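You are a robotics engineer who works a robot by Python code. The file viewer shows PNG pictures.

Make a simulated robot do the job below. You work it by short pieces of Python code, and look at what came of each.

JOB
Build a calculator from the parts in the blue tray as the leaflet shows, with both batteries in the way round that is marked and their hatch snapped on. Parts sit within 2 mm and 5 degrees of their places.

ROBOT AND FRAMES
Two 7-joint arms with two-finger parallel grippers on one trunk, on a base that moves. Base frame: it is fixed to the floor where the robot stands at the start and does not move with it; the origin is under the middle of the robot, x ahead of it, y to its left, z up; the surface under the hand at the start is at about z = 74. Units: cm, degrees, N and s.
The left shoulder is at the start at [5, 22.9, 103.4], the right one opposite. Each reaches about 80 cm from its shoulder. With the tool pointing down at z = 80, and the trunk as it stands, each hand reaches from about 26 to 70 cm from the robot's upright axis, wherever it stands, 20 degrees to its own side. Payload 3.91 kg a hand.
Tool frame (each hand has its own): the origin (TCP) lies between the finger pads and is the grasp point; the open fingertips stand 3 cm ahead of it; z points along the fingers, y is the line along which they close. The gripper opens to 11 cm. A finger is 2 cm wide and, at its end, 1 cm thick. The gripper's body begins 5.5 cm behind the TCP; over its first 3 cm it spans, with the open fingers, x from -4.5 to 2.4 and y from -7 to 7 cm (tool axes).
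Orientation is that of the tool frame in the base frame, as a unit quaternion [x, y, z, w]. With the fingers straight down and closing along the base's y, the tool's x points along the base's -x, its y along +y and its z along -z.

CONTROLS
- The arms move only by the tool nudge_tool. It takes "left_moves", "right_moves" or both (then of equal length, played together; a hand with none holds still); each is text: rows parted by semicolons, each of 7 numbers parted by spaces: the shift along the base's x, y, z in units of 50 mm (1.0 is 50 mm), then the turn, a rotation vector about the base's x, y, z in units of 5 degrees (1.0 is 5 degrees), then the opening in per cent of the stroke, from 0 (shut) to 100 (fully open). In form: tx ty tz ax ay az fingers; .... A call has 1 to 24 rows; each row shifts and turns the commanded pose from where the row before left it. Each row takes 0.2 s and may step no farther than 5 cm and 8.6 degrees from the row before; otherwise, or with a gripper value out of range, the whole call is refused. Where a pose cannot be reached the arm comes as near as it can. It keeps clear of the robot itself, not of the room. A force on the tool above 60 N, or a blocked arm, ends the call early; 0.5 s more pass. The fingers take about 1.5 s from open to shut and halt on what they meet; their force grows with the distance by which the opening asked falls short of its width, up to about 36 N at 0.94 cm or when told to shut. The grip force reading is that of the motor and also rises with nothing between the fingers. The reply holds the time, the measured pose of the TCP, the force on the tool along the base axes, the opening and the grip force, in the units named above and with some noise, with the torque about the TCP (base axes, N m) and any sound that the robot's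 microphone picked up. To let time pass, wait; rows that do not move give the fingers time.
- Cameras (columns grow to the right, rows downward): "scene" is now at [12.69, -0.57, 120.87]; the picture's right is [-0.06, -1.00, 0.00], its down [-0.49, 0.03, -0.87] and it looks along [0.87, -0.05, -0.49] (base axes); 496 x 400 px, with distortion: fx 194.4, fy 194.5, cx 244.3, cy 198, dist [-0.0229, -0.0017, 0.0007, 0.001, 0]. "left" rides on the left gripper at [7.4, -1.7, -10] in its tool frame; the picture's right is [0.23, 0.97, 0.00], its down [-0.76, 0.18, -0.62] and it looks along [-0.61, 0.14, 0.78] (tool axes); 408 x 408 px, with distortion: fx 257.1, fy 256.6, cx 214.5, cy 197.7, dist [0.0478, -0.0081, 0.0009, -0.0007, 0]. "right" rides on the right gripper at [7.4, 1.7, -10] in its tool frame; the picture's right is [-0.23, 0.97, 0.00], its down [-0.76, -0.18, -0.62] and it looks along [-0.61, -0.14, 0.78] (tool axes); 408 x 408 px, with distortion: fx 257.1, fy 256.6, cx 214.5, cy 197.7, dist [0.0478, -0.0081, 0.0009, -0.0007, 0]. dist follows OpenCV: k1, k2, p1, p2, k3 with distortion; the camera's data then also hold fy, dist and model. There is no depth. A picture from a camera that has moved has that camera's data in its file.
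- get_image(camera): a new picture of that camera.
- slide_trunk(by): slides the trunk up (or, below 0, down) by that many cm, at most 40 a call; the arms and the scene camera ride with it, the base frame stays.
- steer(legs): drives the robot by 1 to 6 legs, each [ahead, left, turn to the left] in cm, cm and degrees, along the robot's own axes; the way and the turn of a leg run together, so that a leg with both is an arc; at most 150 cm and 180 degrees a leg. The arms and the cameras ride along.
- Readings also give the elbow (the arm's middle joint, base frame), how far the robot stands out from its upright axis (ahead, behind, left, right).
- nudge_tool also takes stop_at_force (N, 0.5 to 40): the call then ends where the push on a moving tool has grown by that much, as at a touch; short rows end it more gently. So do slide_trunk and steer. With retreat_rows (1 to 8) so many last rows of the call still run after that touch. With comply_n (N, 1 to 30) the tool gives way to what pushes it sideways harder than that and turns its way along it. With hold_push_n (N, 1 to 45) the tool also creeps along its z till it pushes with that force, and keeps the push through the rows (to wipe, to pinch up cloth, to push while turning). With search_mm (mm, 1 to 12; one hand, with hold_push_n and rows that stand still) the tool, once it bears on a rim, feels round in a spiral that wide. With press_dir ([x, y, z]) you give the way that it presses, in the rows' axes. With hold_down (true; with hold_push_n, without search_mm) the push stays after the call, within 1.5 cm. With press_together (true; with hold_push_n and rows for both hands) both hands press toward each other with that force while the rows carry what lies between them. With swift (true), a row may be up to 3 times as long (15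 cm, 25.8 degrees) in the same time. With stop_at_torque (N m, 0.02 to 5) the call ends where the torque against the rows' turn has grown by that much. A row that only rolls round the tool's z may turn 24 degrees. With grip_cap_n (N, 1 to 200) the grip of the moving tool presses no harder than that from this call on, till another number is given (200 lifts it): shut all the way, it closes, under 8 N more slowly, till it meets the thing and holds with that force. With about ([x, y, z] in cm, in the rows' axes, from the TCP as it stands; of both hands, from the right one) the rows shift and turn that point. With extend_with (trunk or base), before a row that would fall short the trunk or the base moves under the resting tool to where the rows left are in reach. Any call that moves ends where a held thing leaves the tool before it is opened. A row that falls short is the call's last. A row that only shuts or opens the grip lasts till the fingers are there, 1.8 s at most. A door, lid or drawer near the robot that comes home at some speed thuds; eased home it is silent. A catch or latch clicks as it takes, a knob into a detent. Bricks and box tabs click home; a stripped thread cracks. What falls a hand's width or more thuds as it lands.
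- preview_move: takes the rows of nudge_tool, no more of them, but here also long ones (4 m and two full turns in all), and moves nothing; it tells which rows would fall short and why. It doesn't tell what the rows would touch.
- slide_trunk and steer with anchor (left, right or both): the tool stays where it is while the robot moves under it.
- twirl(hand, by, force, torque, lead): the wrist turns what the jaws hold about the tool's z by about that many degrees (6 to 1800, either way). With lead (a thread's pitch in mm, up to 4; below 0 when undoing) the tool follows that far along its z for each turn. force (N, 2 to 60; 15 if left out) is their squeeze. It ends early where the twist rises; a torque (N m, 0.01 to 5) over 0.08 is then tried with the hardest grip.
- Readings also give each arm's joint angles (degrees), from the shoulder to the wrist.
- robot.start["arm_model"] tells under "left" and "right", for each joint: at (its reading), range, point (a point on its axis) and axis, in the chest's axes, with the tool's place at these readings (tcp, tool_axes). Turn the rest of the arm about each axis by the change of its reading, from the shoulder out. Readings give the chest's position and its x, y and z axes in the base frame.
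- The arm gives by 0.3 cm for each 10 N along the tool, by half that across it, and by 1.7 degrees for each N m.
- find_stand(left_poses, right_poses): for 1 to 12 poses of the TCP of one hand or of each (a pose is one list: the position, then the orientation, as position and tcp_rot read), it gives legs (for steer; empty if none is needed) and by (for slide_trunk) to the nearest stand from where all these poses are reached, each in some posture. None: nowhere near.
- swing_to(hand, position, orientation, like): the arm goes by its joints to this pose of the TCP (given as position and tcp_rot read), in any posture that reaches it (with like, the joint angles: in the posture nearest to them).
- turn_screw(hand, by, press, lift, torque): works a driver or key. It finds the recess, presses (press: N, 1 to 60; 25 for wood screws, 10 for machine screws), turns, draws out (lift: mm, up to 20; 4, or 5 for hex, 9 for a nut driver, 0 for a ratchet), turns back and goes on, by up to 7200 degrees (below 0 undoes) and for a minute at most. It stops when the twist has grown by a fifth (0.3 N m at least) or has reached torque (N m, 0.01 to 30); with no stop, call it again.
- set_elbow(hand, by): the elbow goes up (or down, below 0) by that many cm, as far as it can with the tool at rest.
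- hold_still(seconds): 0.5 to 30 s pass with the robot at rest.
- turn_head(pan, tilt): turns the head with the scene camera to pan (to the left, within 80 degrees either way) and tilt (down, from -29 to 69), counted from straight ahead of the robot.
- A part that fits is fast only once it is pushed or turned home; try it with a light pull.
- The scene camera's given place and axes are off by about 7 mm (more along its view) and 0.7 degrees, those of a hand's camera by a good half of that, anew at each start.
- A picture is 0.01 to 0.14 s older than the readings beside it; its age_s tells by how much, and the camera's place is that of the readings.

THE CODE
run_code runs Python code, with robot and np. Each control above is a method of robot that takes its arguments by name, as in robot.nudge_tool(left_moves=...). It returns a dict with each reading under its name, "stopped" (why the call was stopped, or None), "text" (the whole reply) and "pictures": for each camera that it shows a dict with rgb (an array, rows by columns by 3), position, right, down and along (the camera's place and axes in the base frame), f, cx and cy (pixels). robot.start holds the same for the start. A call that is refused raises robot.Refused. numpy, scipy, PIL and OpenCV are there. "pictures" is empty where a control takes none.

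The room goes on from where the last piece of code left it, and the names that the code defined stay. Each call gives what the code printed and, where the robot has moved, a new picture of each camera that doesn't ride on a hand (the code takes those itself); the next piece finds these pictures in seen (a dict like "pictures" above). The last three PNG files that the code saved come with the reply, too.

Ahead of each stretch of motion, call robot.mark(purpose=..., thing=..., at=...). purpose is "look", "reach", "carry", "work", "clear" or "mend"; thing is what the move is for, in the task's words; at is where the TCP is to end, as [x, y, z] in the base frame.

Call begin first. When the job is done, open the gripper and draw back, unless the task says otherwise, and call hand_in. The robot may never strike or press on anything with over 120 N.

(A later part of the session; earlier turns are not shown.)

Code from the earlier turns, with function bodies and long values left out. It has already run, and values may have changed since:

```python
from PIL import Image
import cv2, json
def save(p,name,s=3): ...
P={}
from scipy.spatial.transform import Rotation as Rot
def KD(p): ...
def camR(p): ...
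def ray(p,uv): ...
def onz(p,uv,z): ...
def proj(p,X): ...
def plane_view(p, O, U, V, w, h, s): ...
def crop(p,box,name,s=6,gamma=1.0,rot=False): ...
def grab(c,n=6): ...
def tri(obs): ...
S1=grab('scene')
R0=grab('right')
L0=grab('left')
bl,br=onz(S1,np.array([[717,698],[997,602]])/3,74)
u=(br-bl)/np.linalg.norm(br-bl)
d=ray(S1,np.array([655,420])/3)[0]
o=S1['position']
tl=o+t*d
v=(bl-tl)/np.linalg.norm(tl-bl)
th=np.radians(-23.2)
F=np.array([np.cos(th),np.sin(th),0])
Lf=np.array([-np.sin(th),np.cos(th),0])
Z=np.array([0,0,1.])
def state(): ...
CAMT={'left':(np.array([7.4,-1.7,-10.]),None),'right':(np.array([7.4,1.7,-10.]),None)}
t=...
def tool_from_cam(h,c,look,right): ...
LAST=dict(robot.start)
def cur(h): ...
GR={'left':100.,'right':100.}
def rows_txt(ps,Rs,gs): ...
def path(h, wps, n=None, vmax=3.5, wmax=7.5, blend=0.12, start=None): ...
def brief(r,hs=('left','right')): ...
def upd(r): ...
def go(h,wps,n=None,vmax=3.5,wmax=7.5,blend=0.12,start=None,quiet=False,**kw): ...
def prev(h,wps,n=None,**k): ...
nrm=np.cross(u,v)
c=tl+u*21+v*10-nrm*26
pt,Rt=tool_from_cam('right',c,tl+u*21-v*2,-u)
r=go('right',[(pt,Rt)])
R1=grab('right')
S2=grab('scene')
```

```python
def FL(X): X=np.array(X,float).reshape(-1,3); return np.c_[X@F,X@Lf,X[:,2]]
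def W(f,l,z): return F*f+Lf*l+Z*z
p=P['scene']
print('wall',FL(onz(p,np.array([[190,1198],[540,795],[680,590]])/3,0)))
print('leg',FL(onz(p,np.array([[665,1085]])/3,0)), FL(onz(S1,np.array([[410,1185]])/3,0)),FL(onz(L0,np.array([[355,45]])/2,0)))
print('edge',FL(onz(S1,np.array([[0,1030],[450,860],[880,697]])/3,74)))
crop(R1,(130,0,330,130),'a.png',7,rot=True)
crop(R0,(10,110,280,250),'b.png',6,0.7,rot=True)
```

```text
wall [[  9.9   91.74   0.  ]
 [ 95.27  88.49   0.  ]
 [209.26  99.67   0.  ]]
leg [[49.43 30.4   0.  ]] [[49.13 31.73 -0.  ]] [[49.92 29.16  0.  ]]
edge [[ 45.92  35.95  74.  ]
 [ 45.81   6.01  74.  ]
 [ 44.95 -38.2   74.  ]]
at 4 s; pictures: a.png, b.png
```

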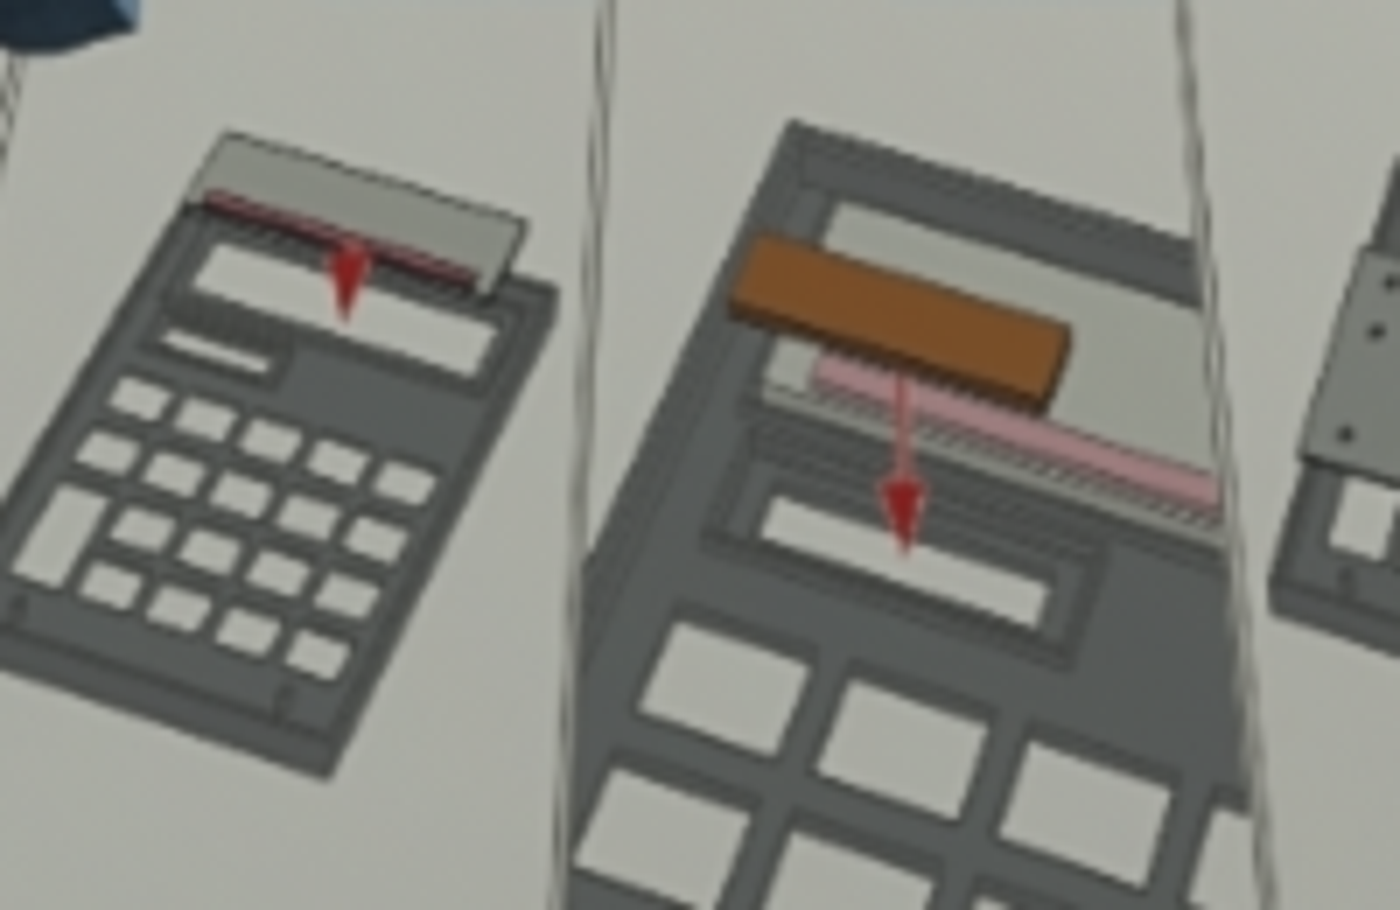

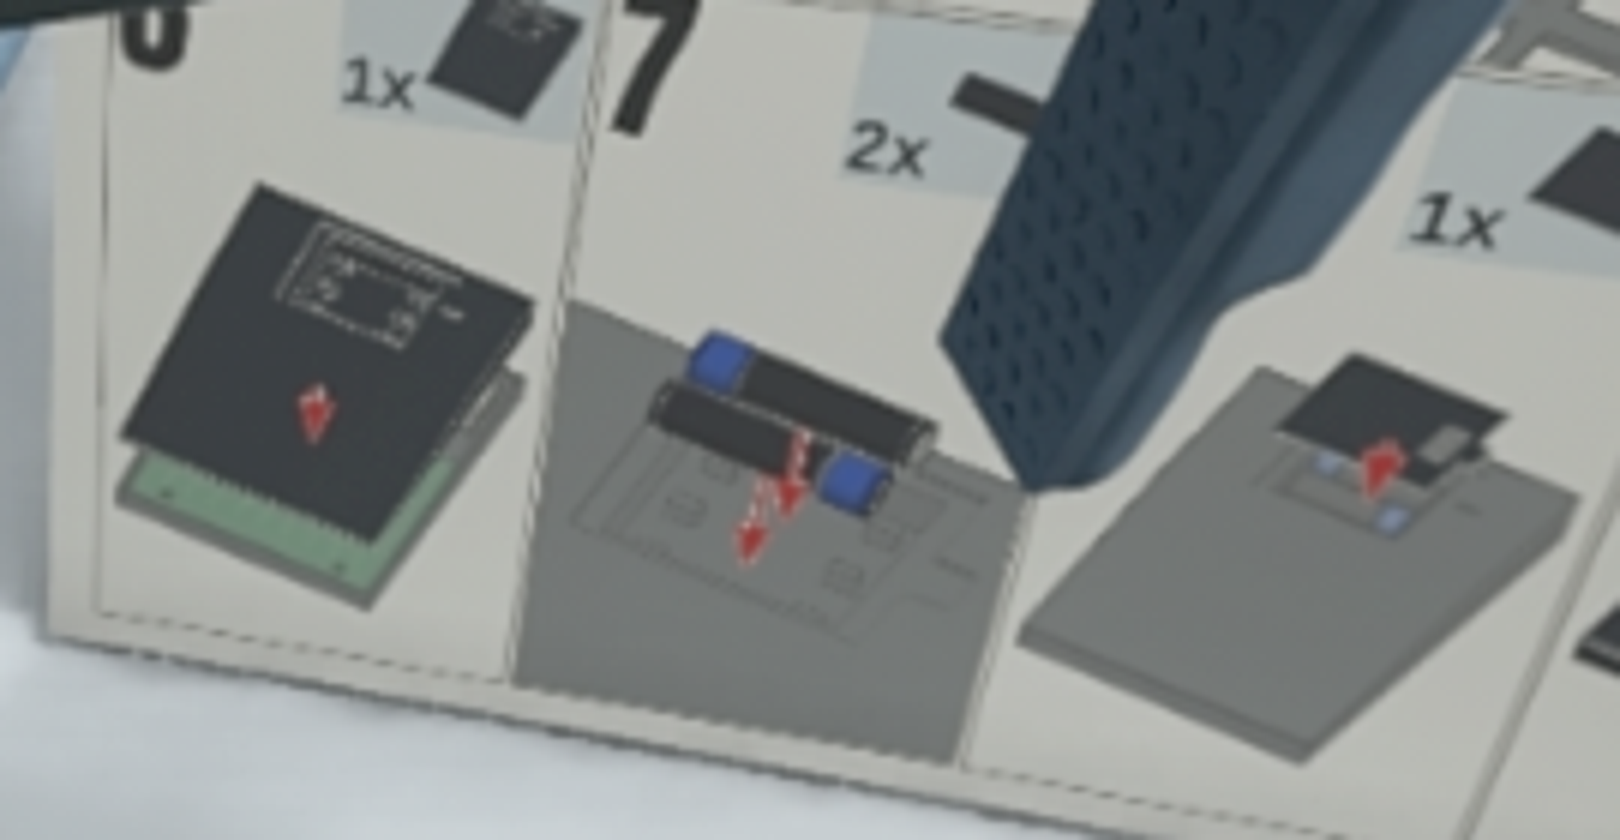

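```python
robot.mark(purpose='reach',thing='blue tray',at=W(68,29.7,101.2).tolist())
r=upd(robot.steer(legs=[[16.8,6.9,-23.4]])); print(r['text'])
r=upd(robot.turn_head(pan=0,tilt=52))
S3=grab('scene'); L1=grab('left')
crop(S3,(100,110,400,300),'a.png',5,0.8)
crop(L1,(0,0,408,300),'b.png',3,0.8,rot=True)
```

```text
clock: 5.8
left_position: [73.78, 1.26, 101.2]
left_tcp_rot: [0.197, 0.98, 0.0, 0.0]
left_force: [0.4, -0.8, -0.4]
left_torque: [-0.01, -0.03, 0.01]
left_grip_width: 10.98
left_gripper_force: 0.1
left_joint angles: [97.1, 31.2, -69.2, 74.9, 89.7, -115.2, 44.8]
left_elbow: [61.58, 25.62, 107.82]
right_position: [22.19, -63.62, 102.89]
right_tcp_rot: [0.266, 0.874, -0.204, 0.351]
right_force: [-1.3, 0.1, 1.0]
right_torque: [-0.01, 0.01, -0.01]
right_grip_width: 11.01
right_gripper_force: 0.1
right_joint angles: [61.5, 131.7, -55.9, 115.2, 97.6, -46.4, 6.2]
right_elbow: [-11.41, -35.59, 113.72]
trunk travel left (down, up): [-25.4, 24.9]
robot x, y, heading: [17.48, 3.66, -22.4]
stands out: [57.7, 29.5, 44.6, 67.4]
chest position: [17.35, 3.53, 103.34]
chest axes: [[0.9226, -0.3857, -0.0002], [0.3857, 0.9226, 0.0], [0.0002, 0.0, 1.0]]
head pan, tilt: [-49.9, 35.0]
at 7 s; pictures: scene, a.png, b.png
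```

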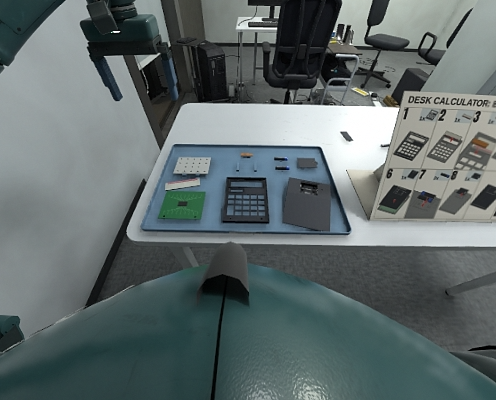

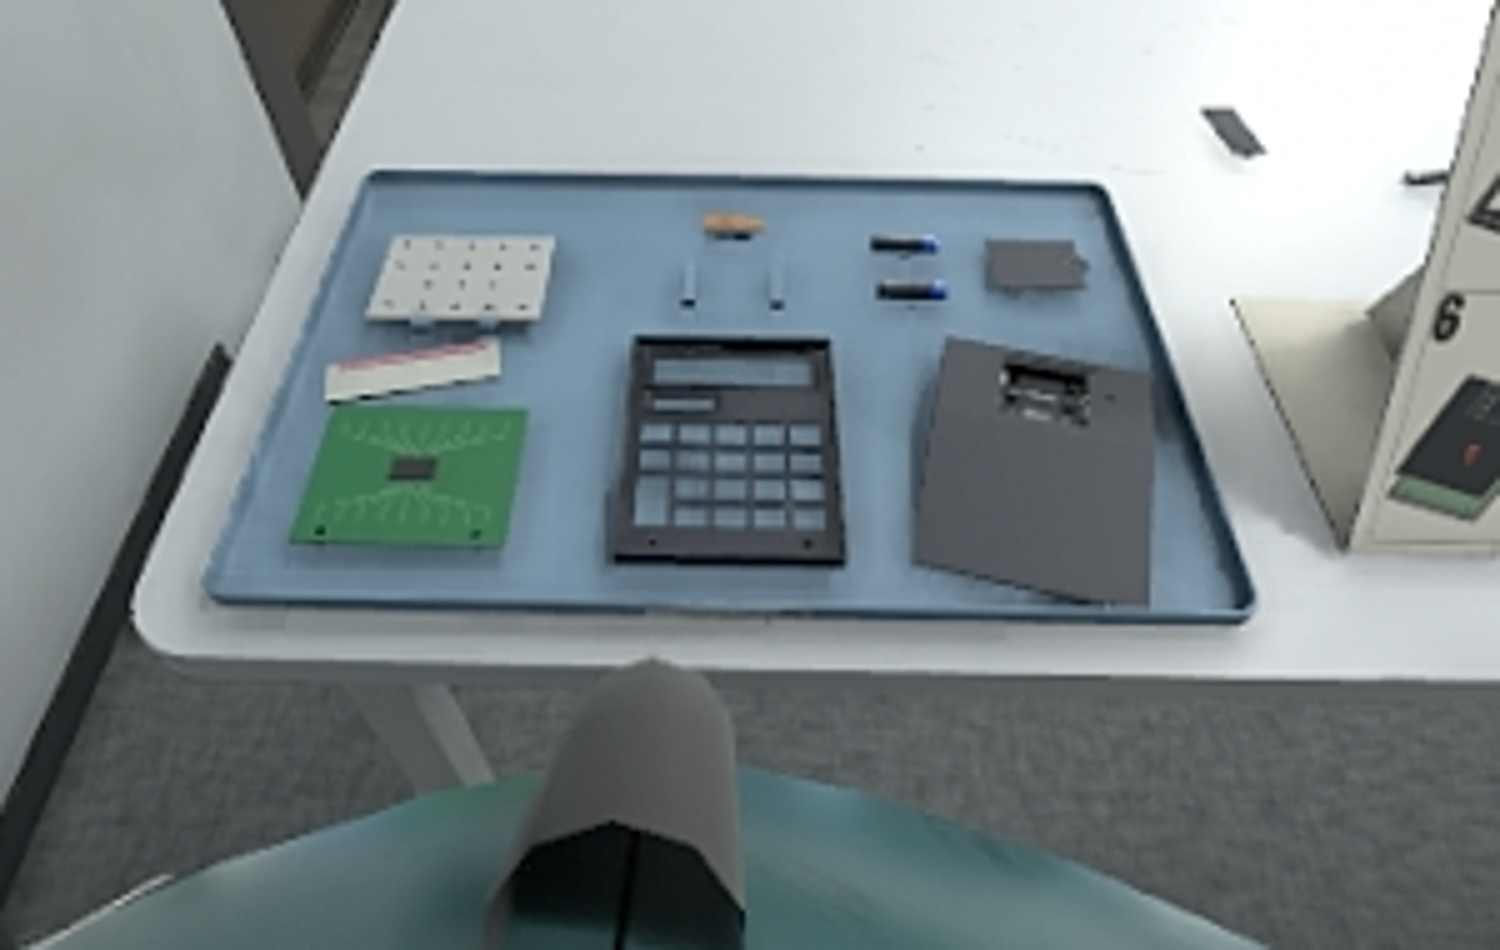

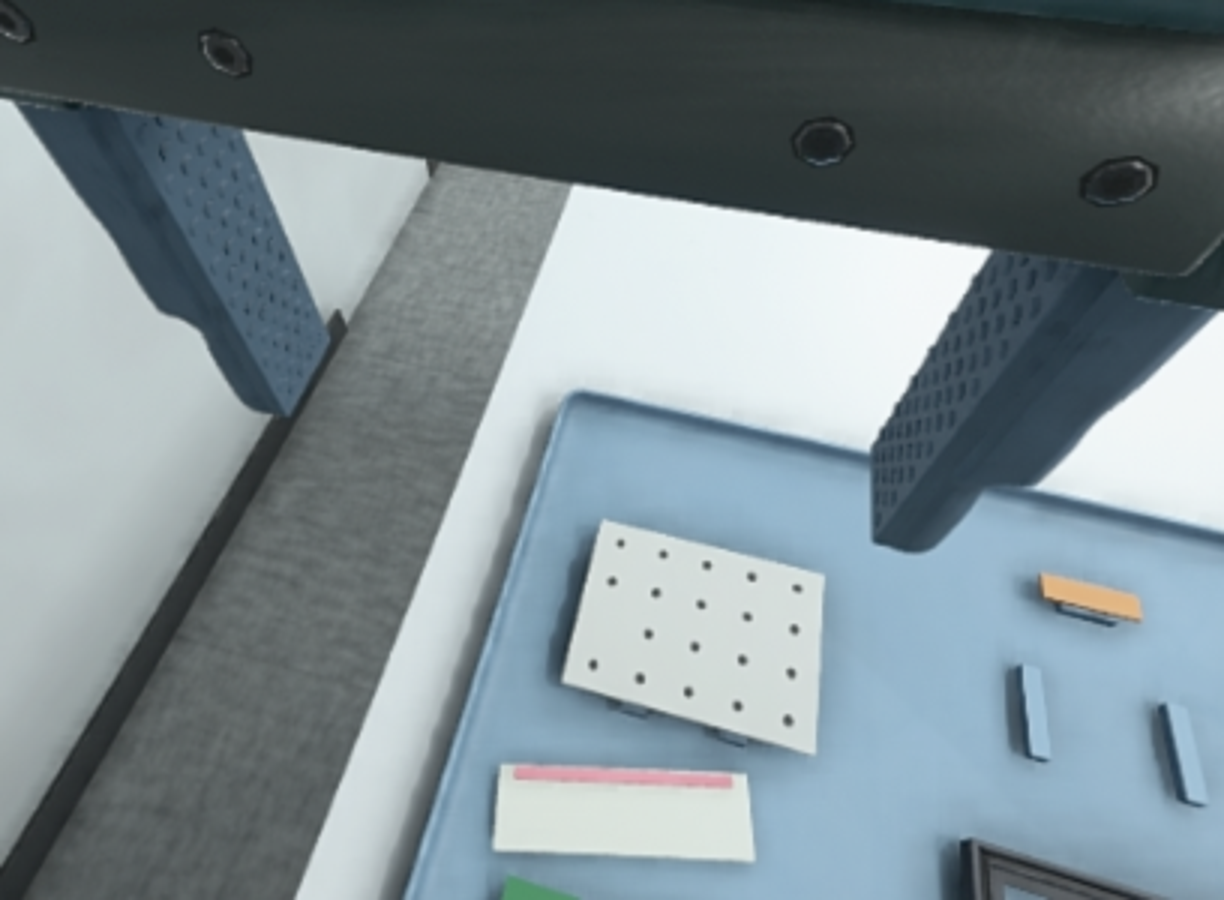

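```python
RD=Rot.from_quat([0,1,0,0])
def RY(y): return Rot.from_euler('z',np.degrees(th)+y,degrees=True)*RD
def go2(wl,wr,n=None,preview=False,**kw):
    if n is None: n=max(len(path('left',wl)[0]),len(path('right',wr)[0]))-1
    a=path('left',wl,n); b=path('right',wr,n)
    if preview:
        print(robot.preview_move(left_moves=rows_txt(*a),right_moves=rows_txt(*b))['text']); return
    r=upd(robot.nudge_tool(left_moves=rows_txt(*a),right_moves=rows_txt(*b),**kw)); GR['left']=a[2][-1]; GR['right']=b[2][-1]; brief(r); return r
def brief(r,hs=('left','right')):
    for h in hs:
        R_=Rot.from_quat(r[h+'_tcp_rot']).as_matrix()
        print(h,'FLz',FL(r[h+'_position'])[0],'yaw %.2f'%(np.degrees(np.arctan2(-R_[0,1],R_[1,1])-th)),'z',FL(R_[:,2])[0].round(3).tolist(),'F',FL(r[h+'_force'])[0].round(1),'T',FL(r[h+'_torque'])[0],'w',r[h+'_grip_width'],'gf',r[h+'_gripper_force'],'q',r[h+'_joint angles'])
    known=('left_','right_','clock','trunk tr','robot x','stands','chest','head pan')
    print('t',r['clock'],'chest',r['chest position'],'stopped',r['stopped'],[l for l in r['text'].split('\n') if not l.startswith(known) or 'mean' in l])
def unrot(pts,box,s): # pixel coords from a 180-rotated crop
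    pts=np.array(pts,float).reshape(-1,2); return np.c_[box[2]-pts[:,0]/s-.5, box[3]-pts[:,1]/s-.5]
def uncrop(pts,box,s):
    pts=np.array(pts,float).reshape(-1,2); return np.c_[box[0]+pts[:,0]/s-.5, box[1]+pts[:,1]/s-.5]
B=(0,0,408,300)
print('disp',FL(onz(L1,unrot([[501,765],[746,774],[755,862],[494,851]],B,3),74.8)))
for a,b in zip([[604,520],[825,574],[814,754],[562,682],[746,774],[755,862]],[[396,236],[556,236],[535,320],[365,319],[499,339],[501,375]]):
    X,e=tri([(L1,unrot(a,B,3)),(S3,uncrop(b,(100,110),5))]); print(FL(X),e)
go2([(W(61,15,83.5),RY(-60),100)],[(W(48,-35,98),RY(30),100),(W(62,-10,85),RY(78),100)],preview=True)
```

```text
disp [[64.28 32.8  74.8 ]
 [66.34 23.11 74.8 ]
 [63.59 22.51 74.8 ]
 [61.55 32.22 74.8 ]]
[[74.36 31.29 76.47]] [0.549, 0.549]
[[74.22 21.07 76.64]] [0.427, 0.427]
[[67.04 21.35 76.36]] [0.603, 0.603]
[[67.22 31.6  76.06]] [0.632, 0.632]
[[65.96 23.6  75.67]] [0.426, 0.426]
[[63.27 23.05 75.5 ]] [0.484, 0.484]
every row is in reach
at 7 s; pictures: scene
```

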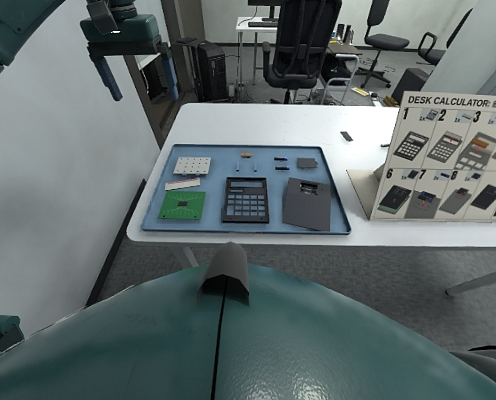

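```python
wl=[(W(61,15,83.5),RY(-60),100)]; wr=[(W(46,-17,96),RY(50),100),(W(60,-9,85),RY(85),100)]
go2(wl,wr,preview=True)
robot.mark(purpose='reach',thing='display',at=W(61,15,83.5).tolist())
r=go2(wl,wr)
def shot(h,n=8):
    p=grab(h,n); p['tcp']=np.array(LAST[h+'_position']); p['quat']=np.array(LAST[h+'_tcp_rot']); p['h']=h; p['w']=LAST[h+'_grip_width']; return p
L2=shot('left'); R2=shot('right')
crop(L2,B,'a.png',4,0.7,rot=True); crop(R2,B,'b.png',4,0.6,rot=True)
```

```text
every row is in reach
left FLz [60.82 14.96 83.54] yaw -60.15 z [0.0, 0.0, -1.0] F [-0.1 -0.3  0.1] T [0.03 0.   0.01] w 10.98 gf 0.1 q [87.2, 20.9, -87.9, 92.0, 87.4, -91.2, 10.3]
right FLz [60.09 -9.05 84.97] yaw 85.21 z [0.0, -0.003, -1.0] F [-0.1 -0.4  0.5] T [0.01 0.02 0.02] w 11.01 gf 0.0 q [-55.9, 144.1, 45.7, 104.8, 113.0, -63.6, -32.1]
t 12.0 chest [17.38, 3.54, 103.32] stopped None ["left joints allow a turn about the tool's z of: [180.0, -160.0]", "right joints allow a turn about the tool's z of: [200.0, -140.0]"]
at 12 s; pictures: scene, a.png, b.png
```

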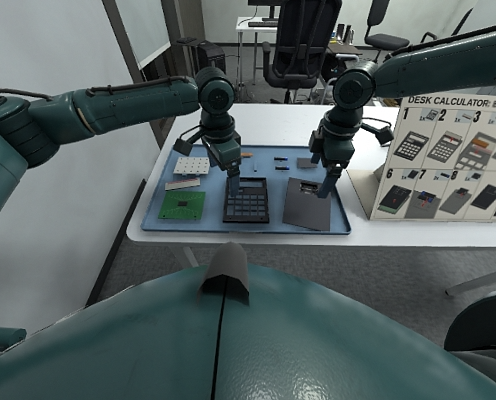

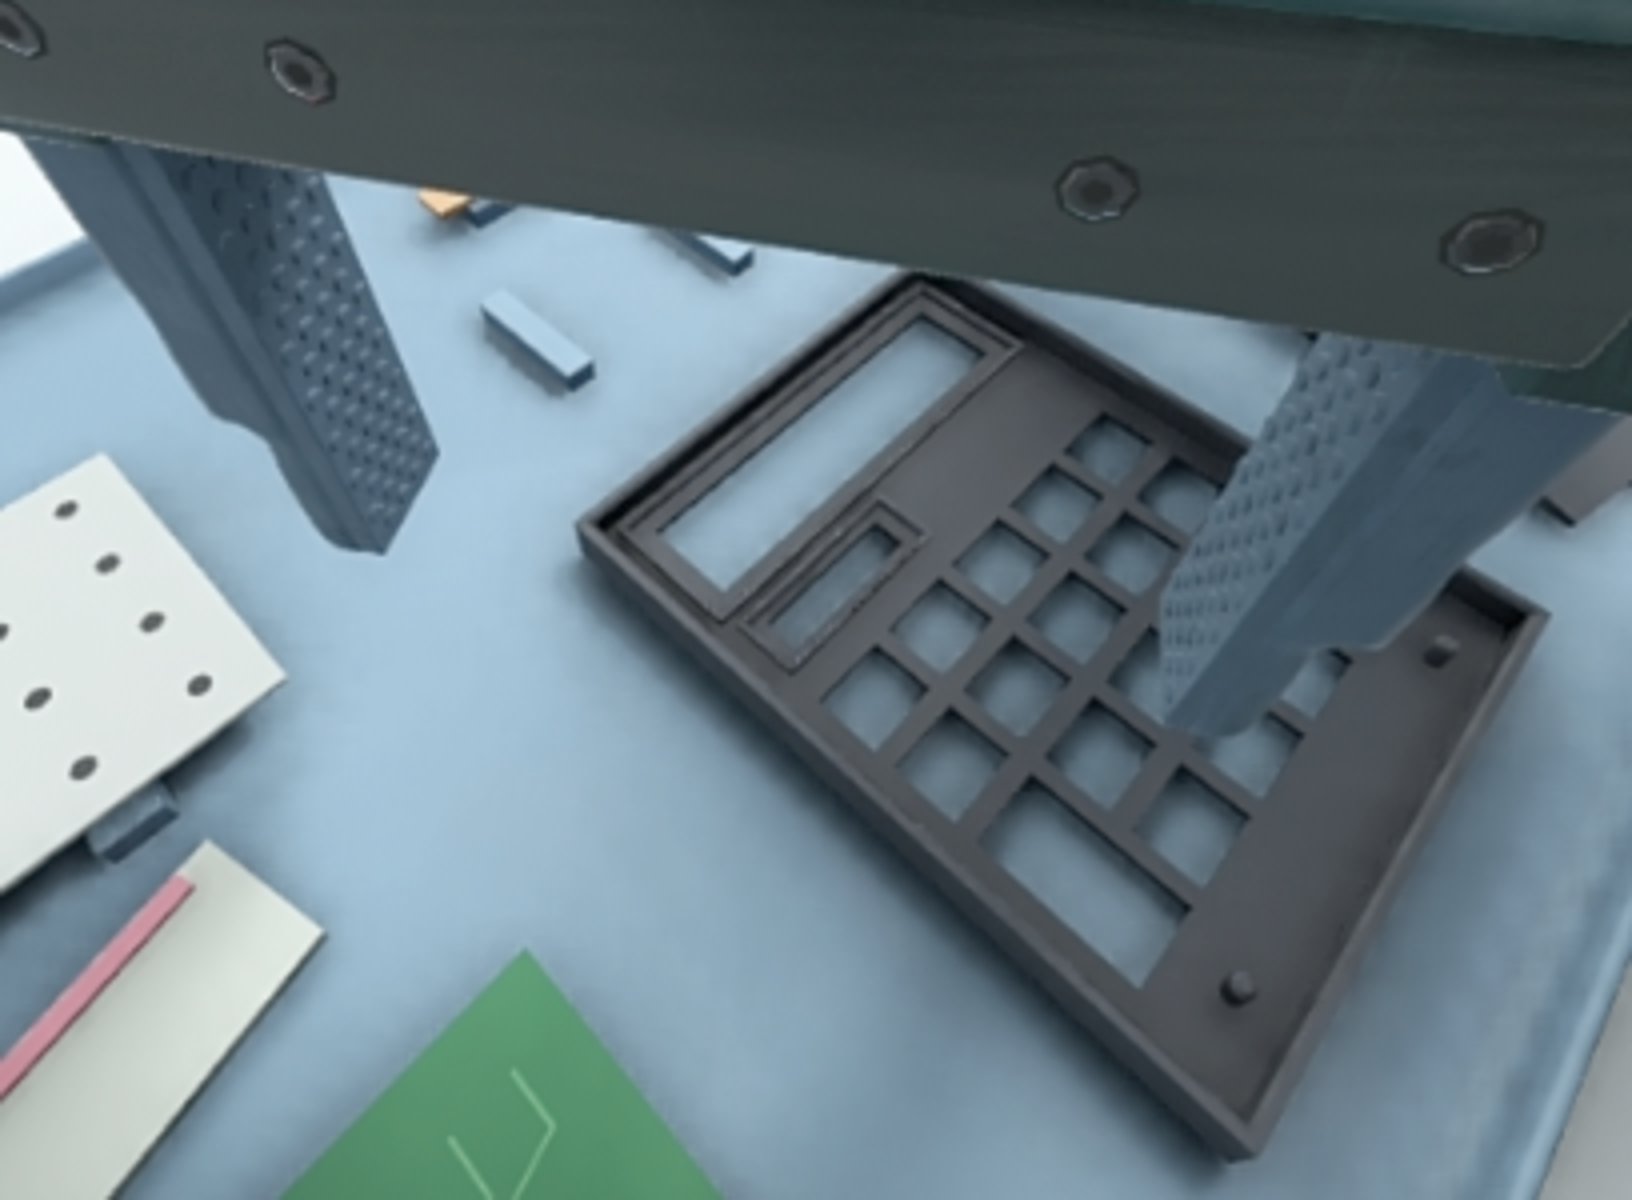

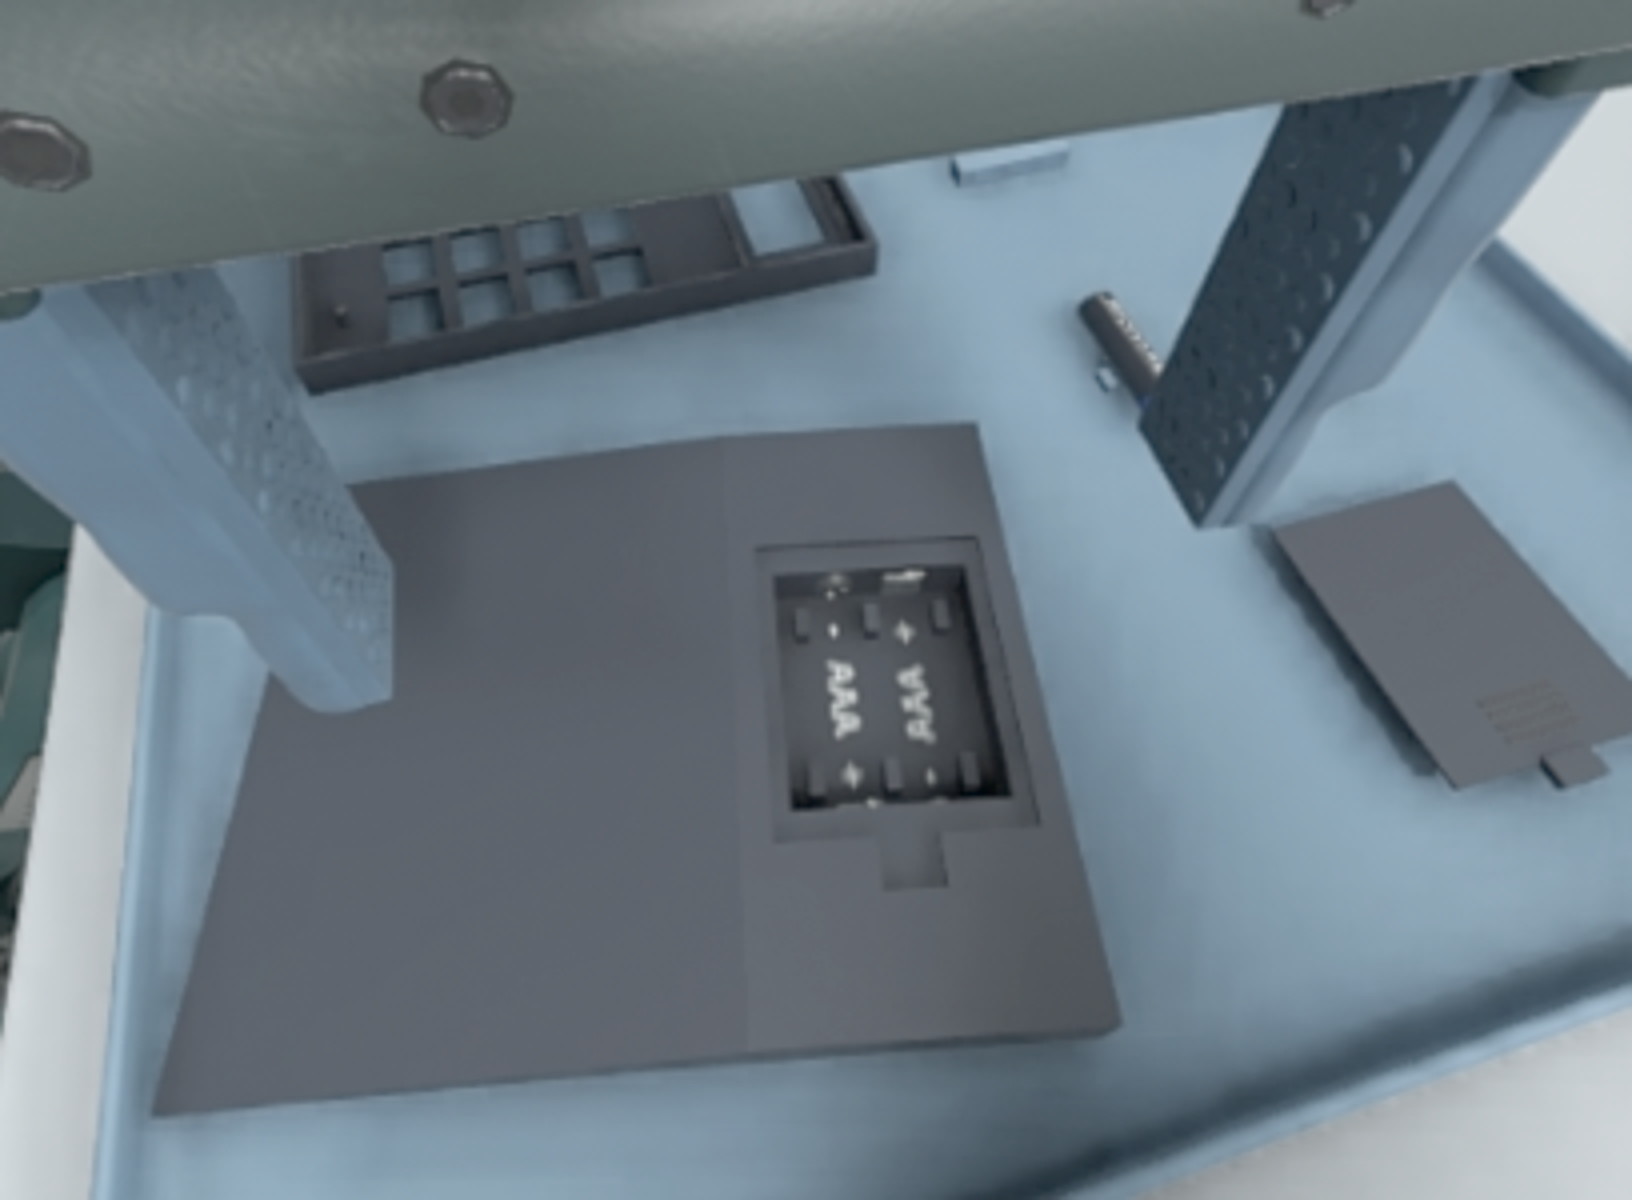

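```python
np.set_printoptions(precision=3)
L1['tcp']=np.array([73.78,1.26,101.2]);L1['quat']=np.array([0.197,0.98,0,0]);L1['h']='left';L1['w']=10.98
L0['tcp']=np.array([52.95,19.71,101.19]);L0['quat']=np.array([0,1,.001,0]);L0['h']='left'
R0['tcp']=np.array([31.3,-47.49,92.22]);R0['quat']=np.array([0,1,-.001,.001]);R0['h']='right'
for nm,p in(('L0',L0),('L1',L1),('L2',L2),('R0',R0),('R2',R2)):
    Rt=Rot.from_quat(p['quat']).as_matrix(); nom=np.array([7.4,-1.7 if p['h']=='left' else 1.7,-10])
    print(nm,Rt.T@(p['position']-p['tcp']),'base diff',p['position']-p['tcp']-Rt@nom,(camR(p)@Rt).ravel())
for p,pts in((L2,[[385,553],[439,453],[1164,724],[1160,598]]),(R2,[[391,697],[394,570],[1199,527],[1141,428]])):
    Rt=Rot.from_quat(p['quat']).as_matrix(); w=p['w']/2
    T=np.array([[1,w,3],[-1,w,3],[1,-w,3],[-1,-w,3]])
    uv=unrot(pts,B,4); print(np.c_[proj(p,T@Rt.T+p['tcp']),uv])
    print((onz(p,uv,p['tcp'][2]-3)-p['tcp'])@Rt)
ps=[robot.get_image(camera='left')['pictures']['left'] for i in range(4)]
for q in ps: print(q['position'],q['along'],q['right'])
print(np.std([q['rgb'].astype(float) for q in ps],0).mean())
crop(L2,(140,120,280,245),'a.png',11,0.55,rot=True)
crop(R2,(180,190,345,270),'b.png',10,0.55,rot=True)
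```

```text
L0 [  7.38   -1.85  -10.134] base diff [ 0.02  -0.15   0.133] [ 0.228  0.974  0.002 -0.762  0.18  -0.622 -0.606  0.14   0.783]
L1 [  7.327  -1.714 -10.15 ] base diff [ 0.062 -0.042  0.15 ] [ 0.228  0.974 -0.001 -0.762  0.177 -0.623 -0.607  0.143  0.782]
L2 [  7.235  -1.694 -10.1  ] base diff [ 0.025 -0.163  0.1  ] [ 0.226  0.974 -0.001 -0.763  0.176 -0.622 -0.606  0.141  0.783]
R0 [  7.35    1.77  -10.058] base diff [0.05  0.07  0.058] [-0.231  0.973 -0.002 -0.761 -0.182 -0.622 -0.606 -0.142  0.783]
R2 [  7.5     1.865 -10.101] base diff [-0.192 -0.011  0.101] [-0.227  0.974 -0.001 -0.762 -0.178 -0.622 -0.606 -0.14   0.783]
[[310.313 161.275 311.25  161.25 ]
 [295.819 188.243 297.75  186.25 ]
 [115.83  119.85  116.5   118.5  ]
 [116.235 153.273 117.5   150.   ]]
[[ 1.013  5.542  3.   ]
 [-0.829  5.542  3.   ]
 [ 1.082 -5.456  3.   ]
 [-0.771 -5.42   3.   ]]
[[309.377 125.095 309.75  125.25 ]
 [309.343 157.578 309.    157.   ]
 [117.265 165.759 107.75  167.75 ]
 [131.769 192.094 122.25  192.5  ]]
[[ 0.987  5.524  2.999]
 [-0.953  5.484  2.994]
 [ 0.994 -6.112  3.007]
 [-0.895 -6.103  3.002]]
[59.28 -3.22 93.64] [ 0.21  -0.585 -0.783] [0.942 0.337 0.001]
[59.28 -3.22 93.64] [ 0.21  -0.585 -0.783] [0.942 0.337 0.001]
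[59.28 -3.22 93.64] [ 0.21  -0.585 -0.783] [0.942 0.337 0.001]
[59.28 -3.22 93.64] [ 0.21  -0.585 -0.783] [0.942 0.337 0.001]
4.080698249033138
at 12 s; pictures: a.png, b.png
```

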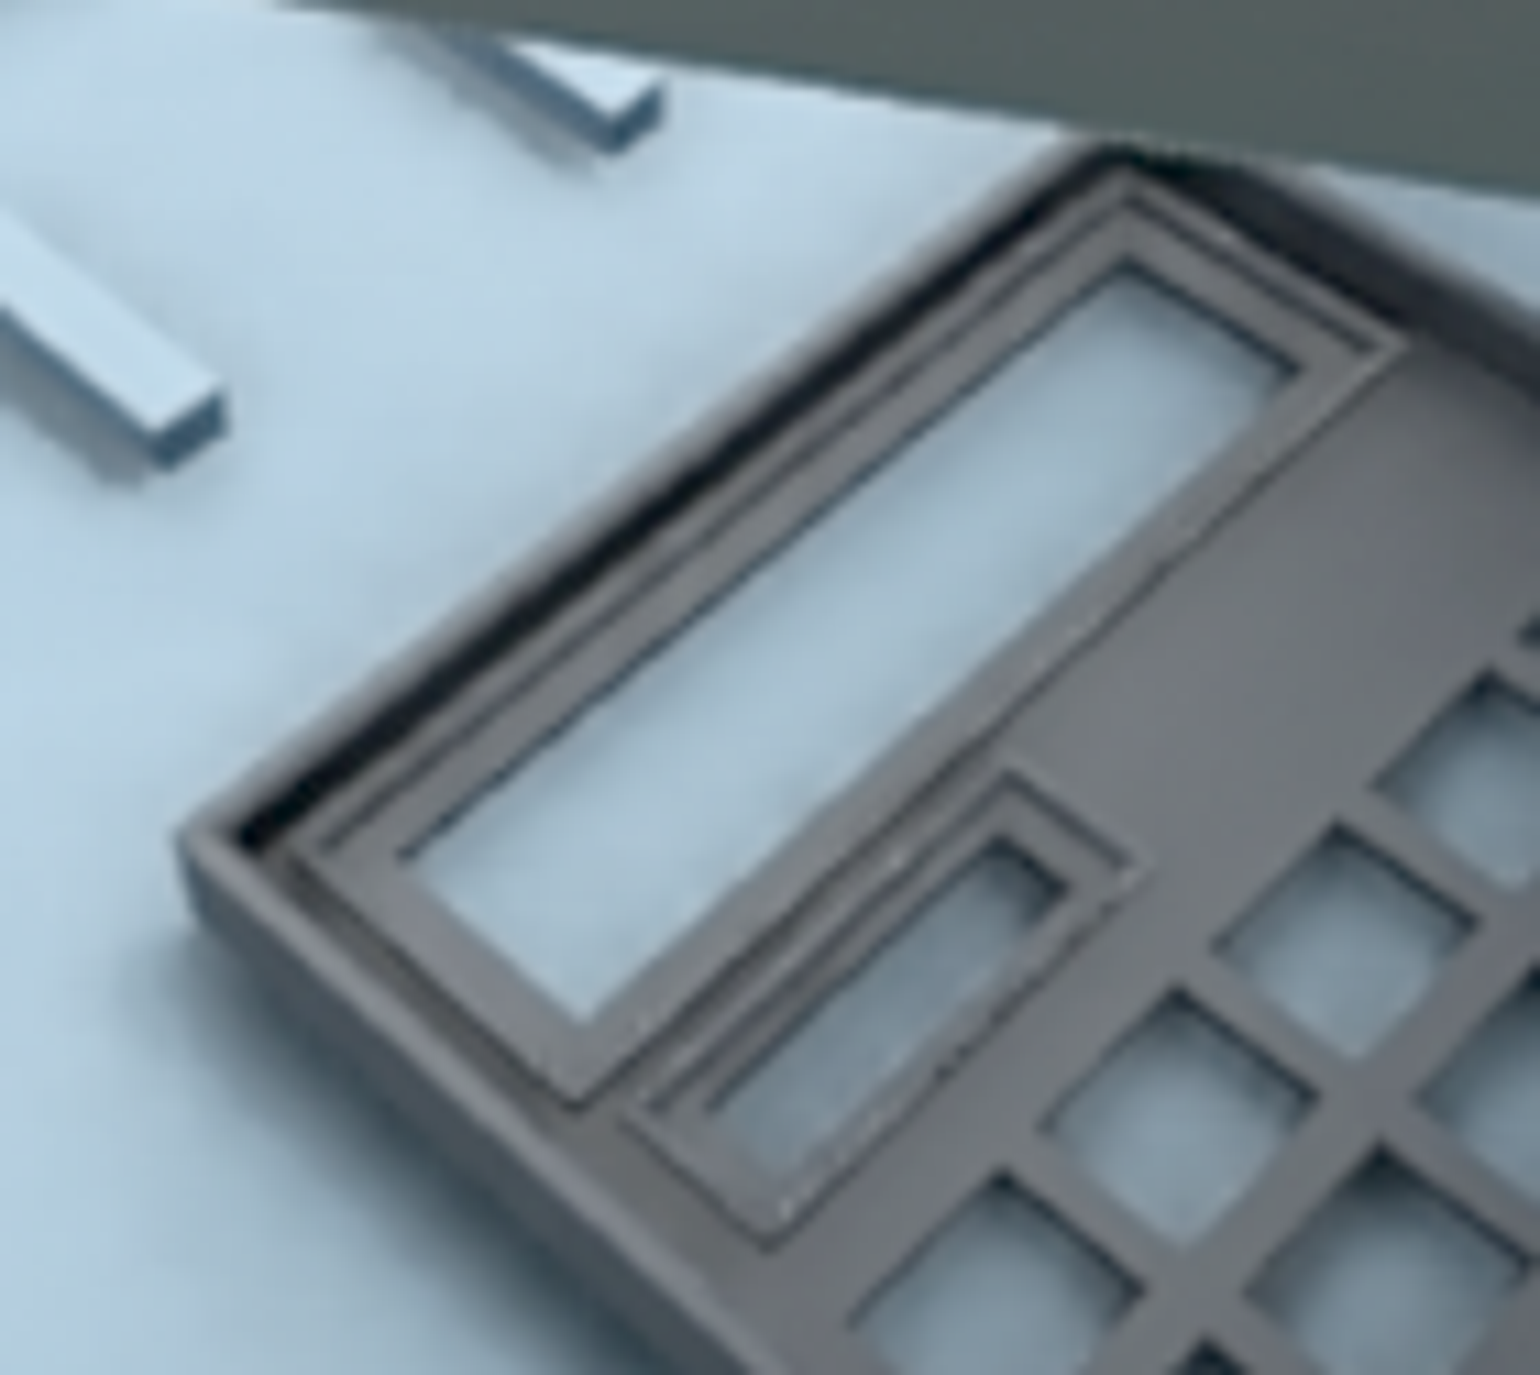

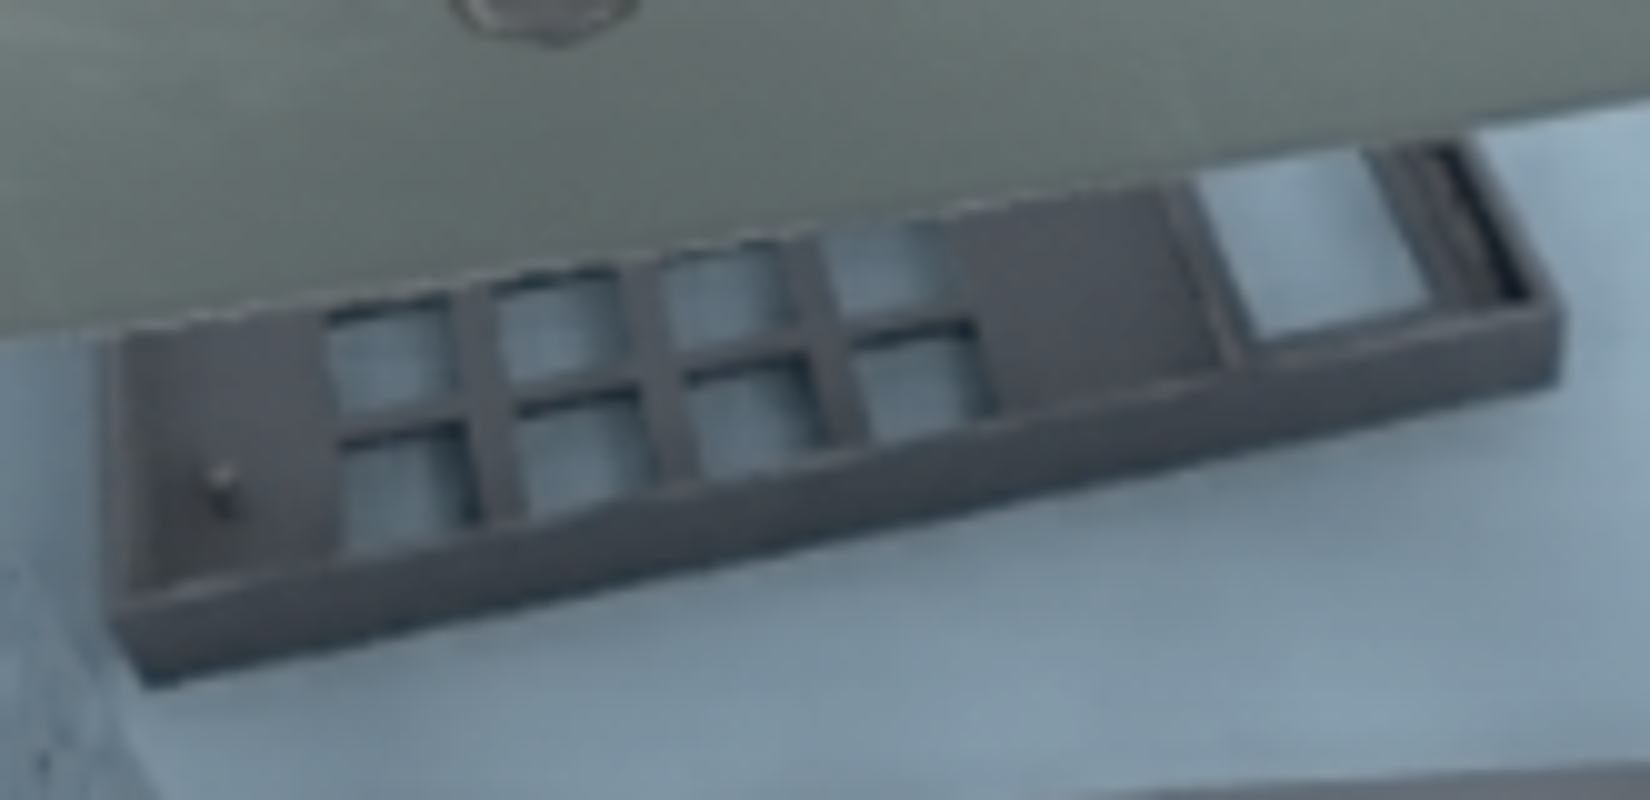

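```python
np.set_printoptions(precision=2)
pairs={'mat FR':([825,574],[104,452]),'mat NR':([814,754],[287,679]),'dot0':([797,588],[66,509]),'dot1':([794,629],[107,564]),'dot2':([791,673],[152,622]),'dot3':([788,721],[199,685]),'dot4':([737,706],[83,768]),'dot5':([742,660],[37,698]),
'disp FR':([746,774],[207,839]),'disp NR':([755,862],[324,932]),'shell FL':([961,838],[575,525]),'rib':([1049,757],[593,361]),'rib2':([1018,665],[481,305])}
for k,(a,b) in pairs.items():
    X,e=tri([(L1,unrot(a,B,3)),(L2,unrot(b,B,4))]); print(k,FL(X)[0],e)
def top(p,f1,l1,w,h,z,s,name=None,gamma=0.7,grid=1):
    a=plane_view(p,W(f1,l1,z),-Lf,-F,w,h,s); a=(255*(a/255.)**gamma).astype(np.uint8)
    if grid:
        for l in np.arange(np.ceil(l1-w),l1+.01,grid):
            x=int(round((l1-l)*s)); cv2.line(a,(x,0),(x,10),(255,0,0),1); cv2.putText(a,'%g'%l,(x-8,24),0,0.4,(255,0,0),1)
            for f in np.arange(np.ceil(f1-h),f1+.01,grid): cv2.circle(a,(x,int(round((f1-f)*s))),1,(255,60,60),-1)
        for f in np.arange(np.ceil(f1-h),f1+.01,grid):
            y=int(round((f1-f)*s)); cv2.line(a,(0,y),(10,y),(255,0,0),1); cv2.putText(a,'%g'%f,(12,y+4),0,0.4,(255,0,0),1)
    if name: Image.fromarray(a).save(name)
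    return a
_=top(L2,68,17,15,19,75.3,70,'a.png',0.55)
crop(L1,(0,0,260,140),'b.png',6,1.0,rot=True)
```

```text
mat FR [74.84 20.51 75.86] [0.019, 0.019]
mat NR [67.51 20.67 75.84] [0.045, 0.045]
dot0 [73.87 21.69 75.97] [0.055, 0.055]
dot1 [72.05 21.73 75.98] [0.05, 0.05]
dot2 [70.24 21.75 75.99] [0.055, 0.055]
dot3 [68.38 21.77 76.09] [0.058, 0.058]
dot4 [68.45 23.8  76.02] [0.079, 0.079]
dot5 [70.25 23.78 76.03] [0.076, 0.076]
disp FR [66.31 23.1  75.24] [0.08, 0.08]
disp NR [63.58 22.54 75.3 ] [0.065, 0.065]
shell FL [66.13 15.2  75.92] [0.17, 0.17]
rib [69.9  11.48 75.07] [0.001, 0.001]
rib2 [73.15 12.29 75.27] [0.041, 0.041]
at 12 s; pictures: a.png, b.png
```

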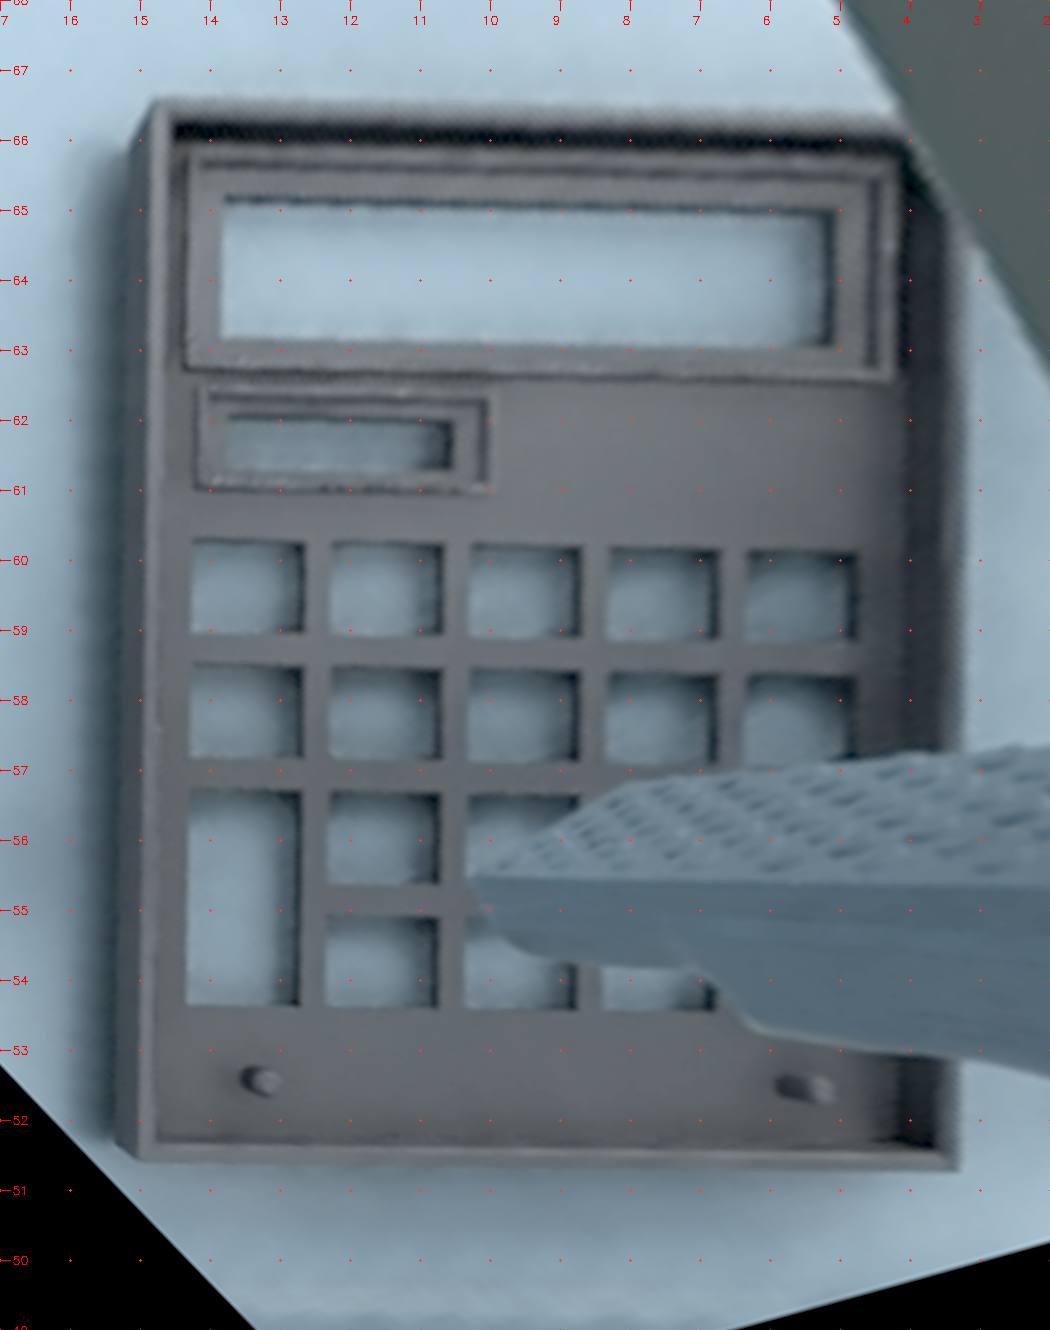

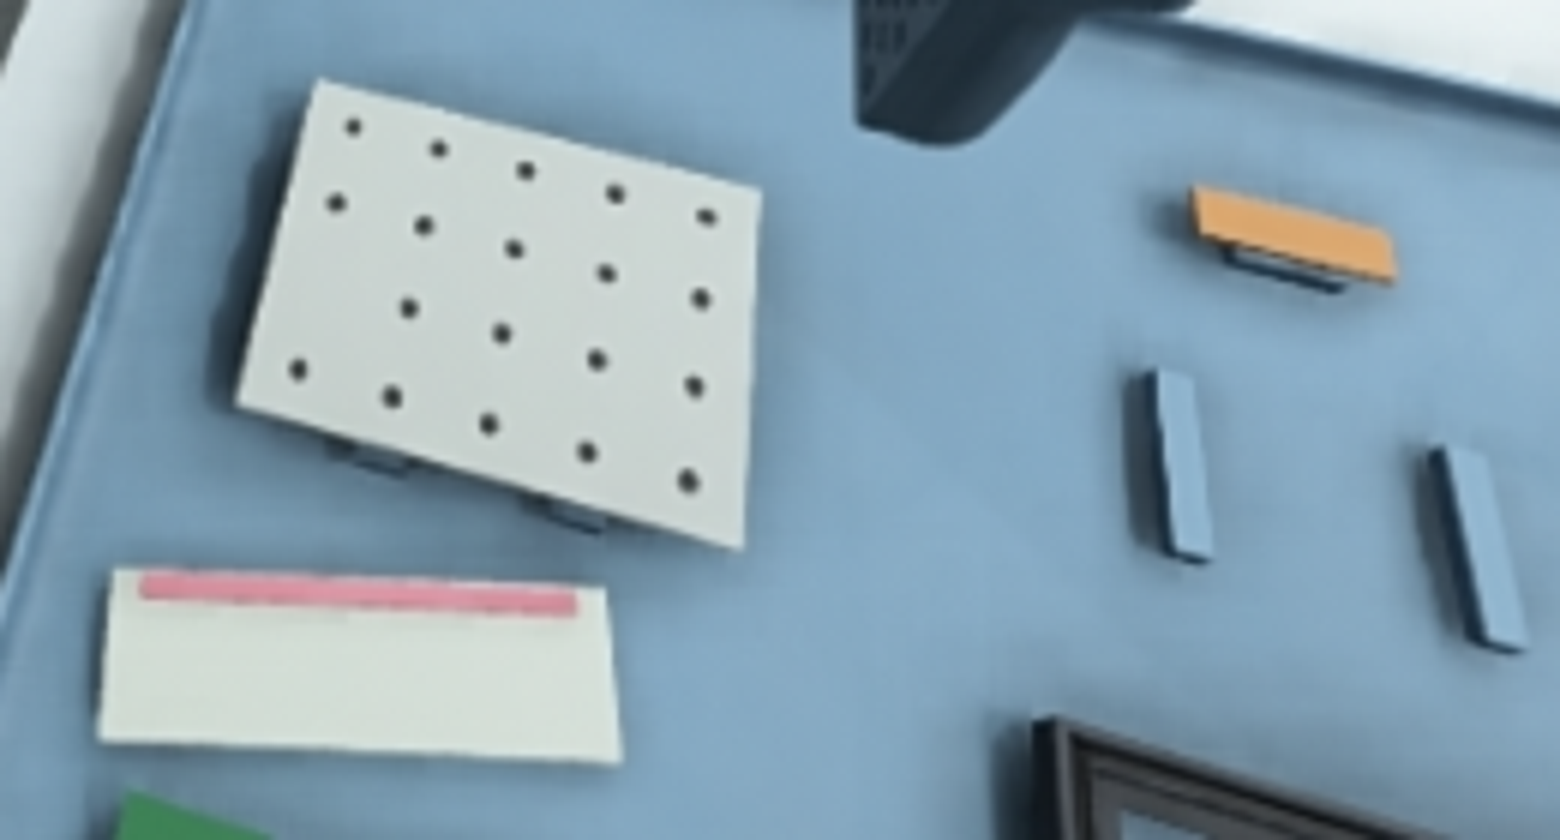

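```python
robot.mark(purpose='reach',thing='display',at=W(63.92,27.64,81).tolist())
r=go('left',[(W(63.92,27.64,81),RY(-78),34)],n=7)
L3=shot('left'); crop(L3,B,'a.png',4,0.9,rot=True)
_=top(L3,70,35,16,12,75.1,80,'b.png',0.9)
```

```text
left FLz [63.99 27.76 80.83] yaw -77.67 z [-0.002, 0.001, -1.0] F [ 0.1 -0.6  0.3] T [-0.04 -0.02  0.02] w 3.79 gf 0.1 q [84.9, 38.1, -89.1, 92.6, 86.0, -87.9, -23.7]
t 13.9 chest [17.39, 3.53, 103.31] stopped None ["left joints allow a turn about the tool's z of: [140.0, -190.0]"]
at 14 s; pictures: scene, a.png, b.png
```

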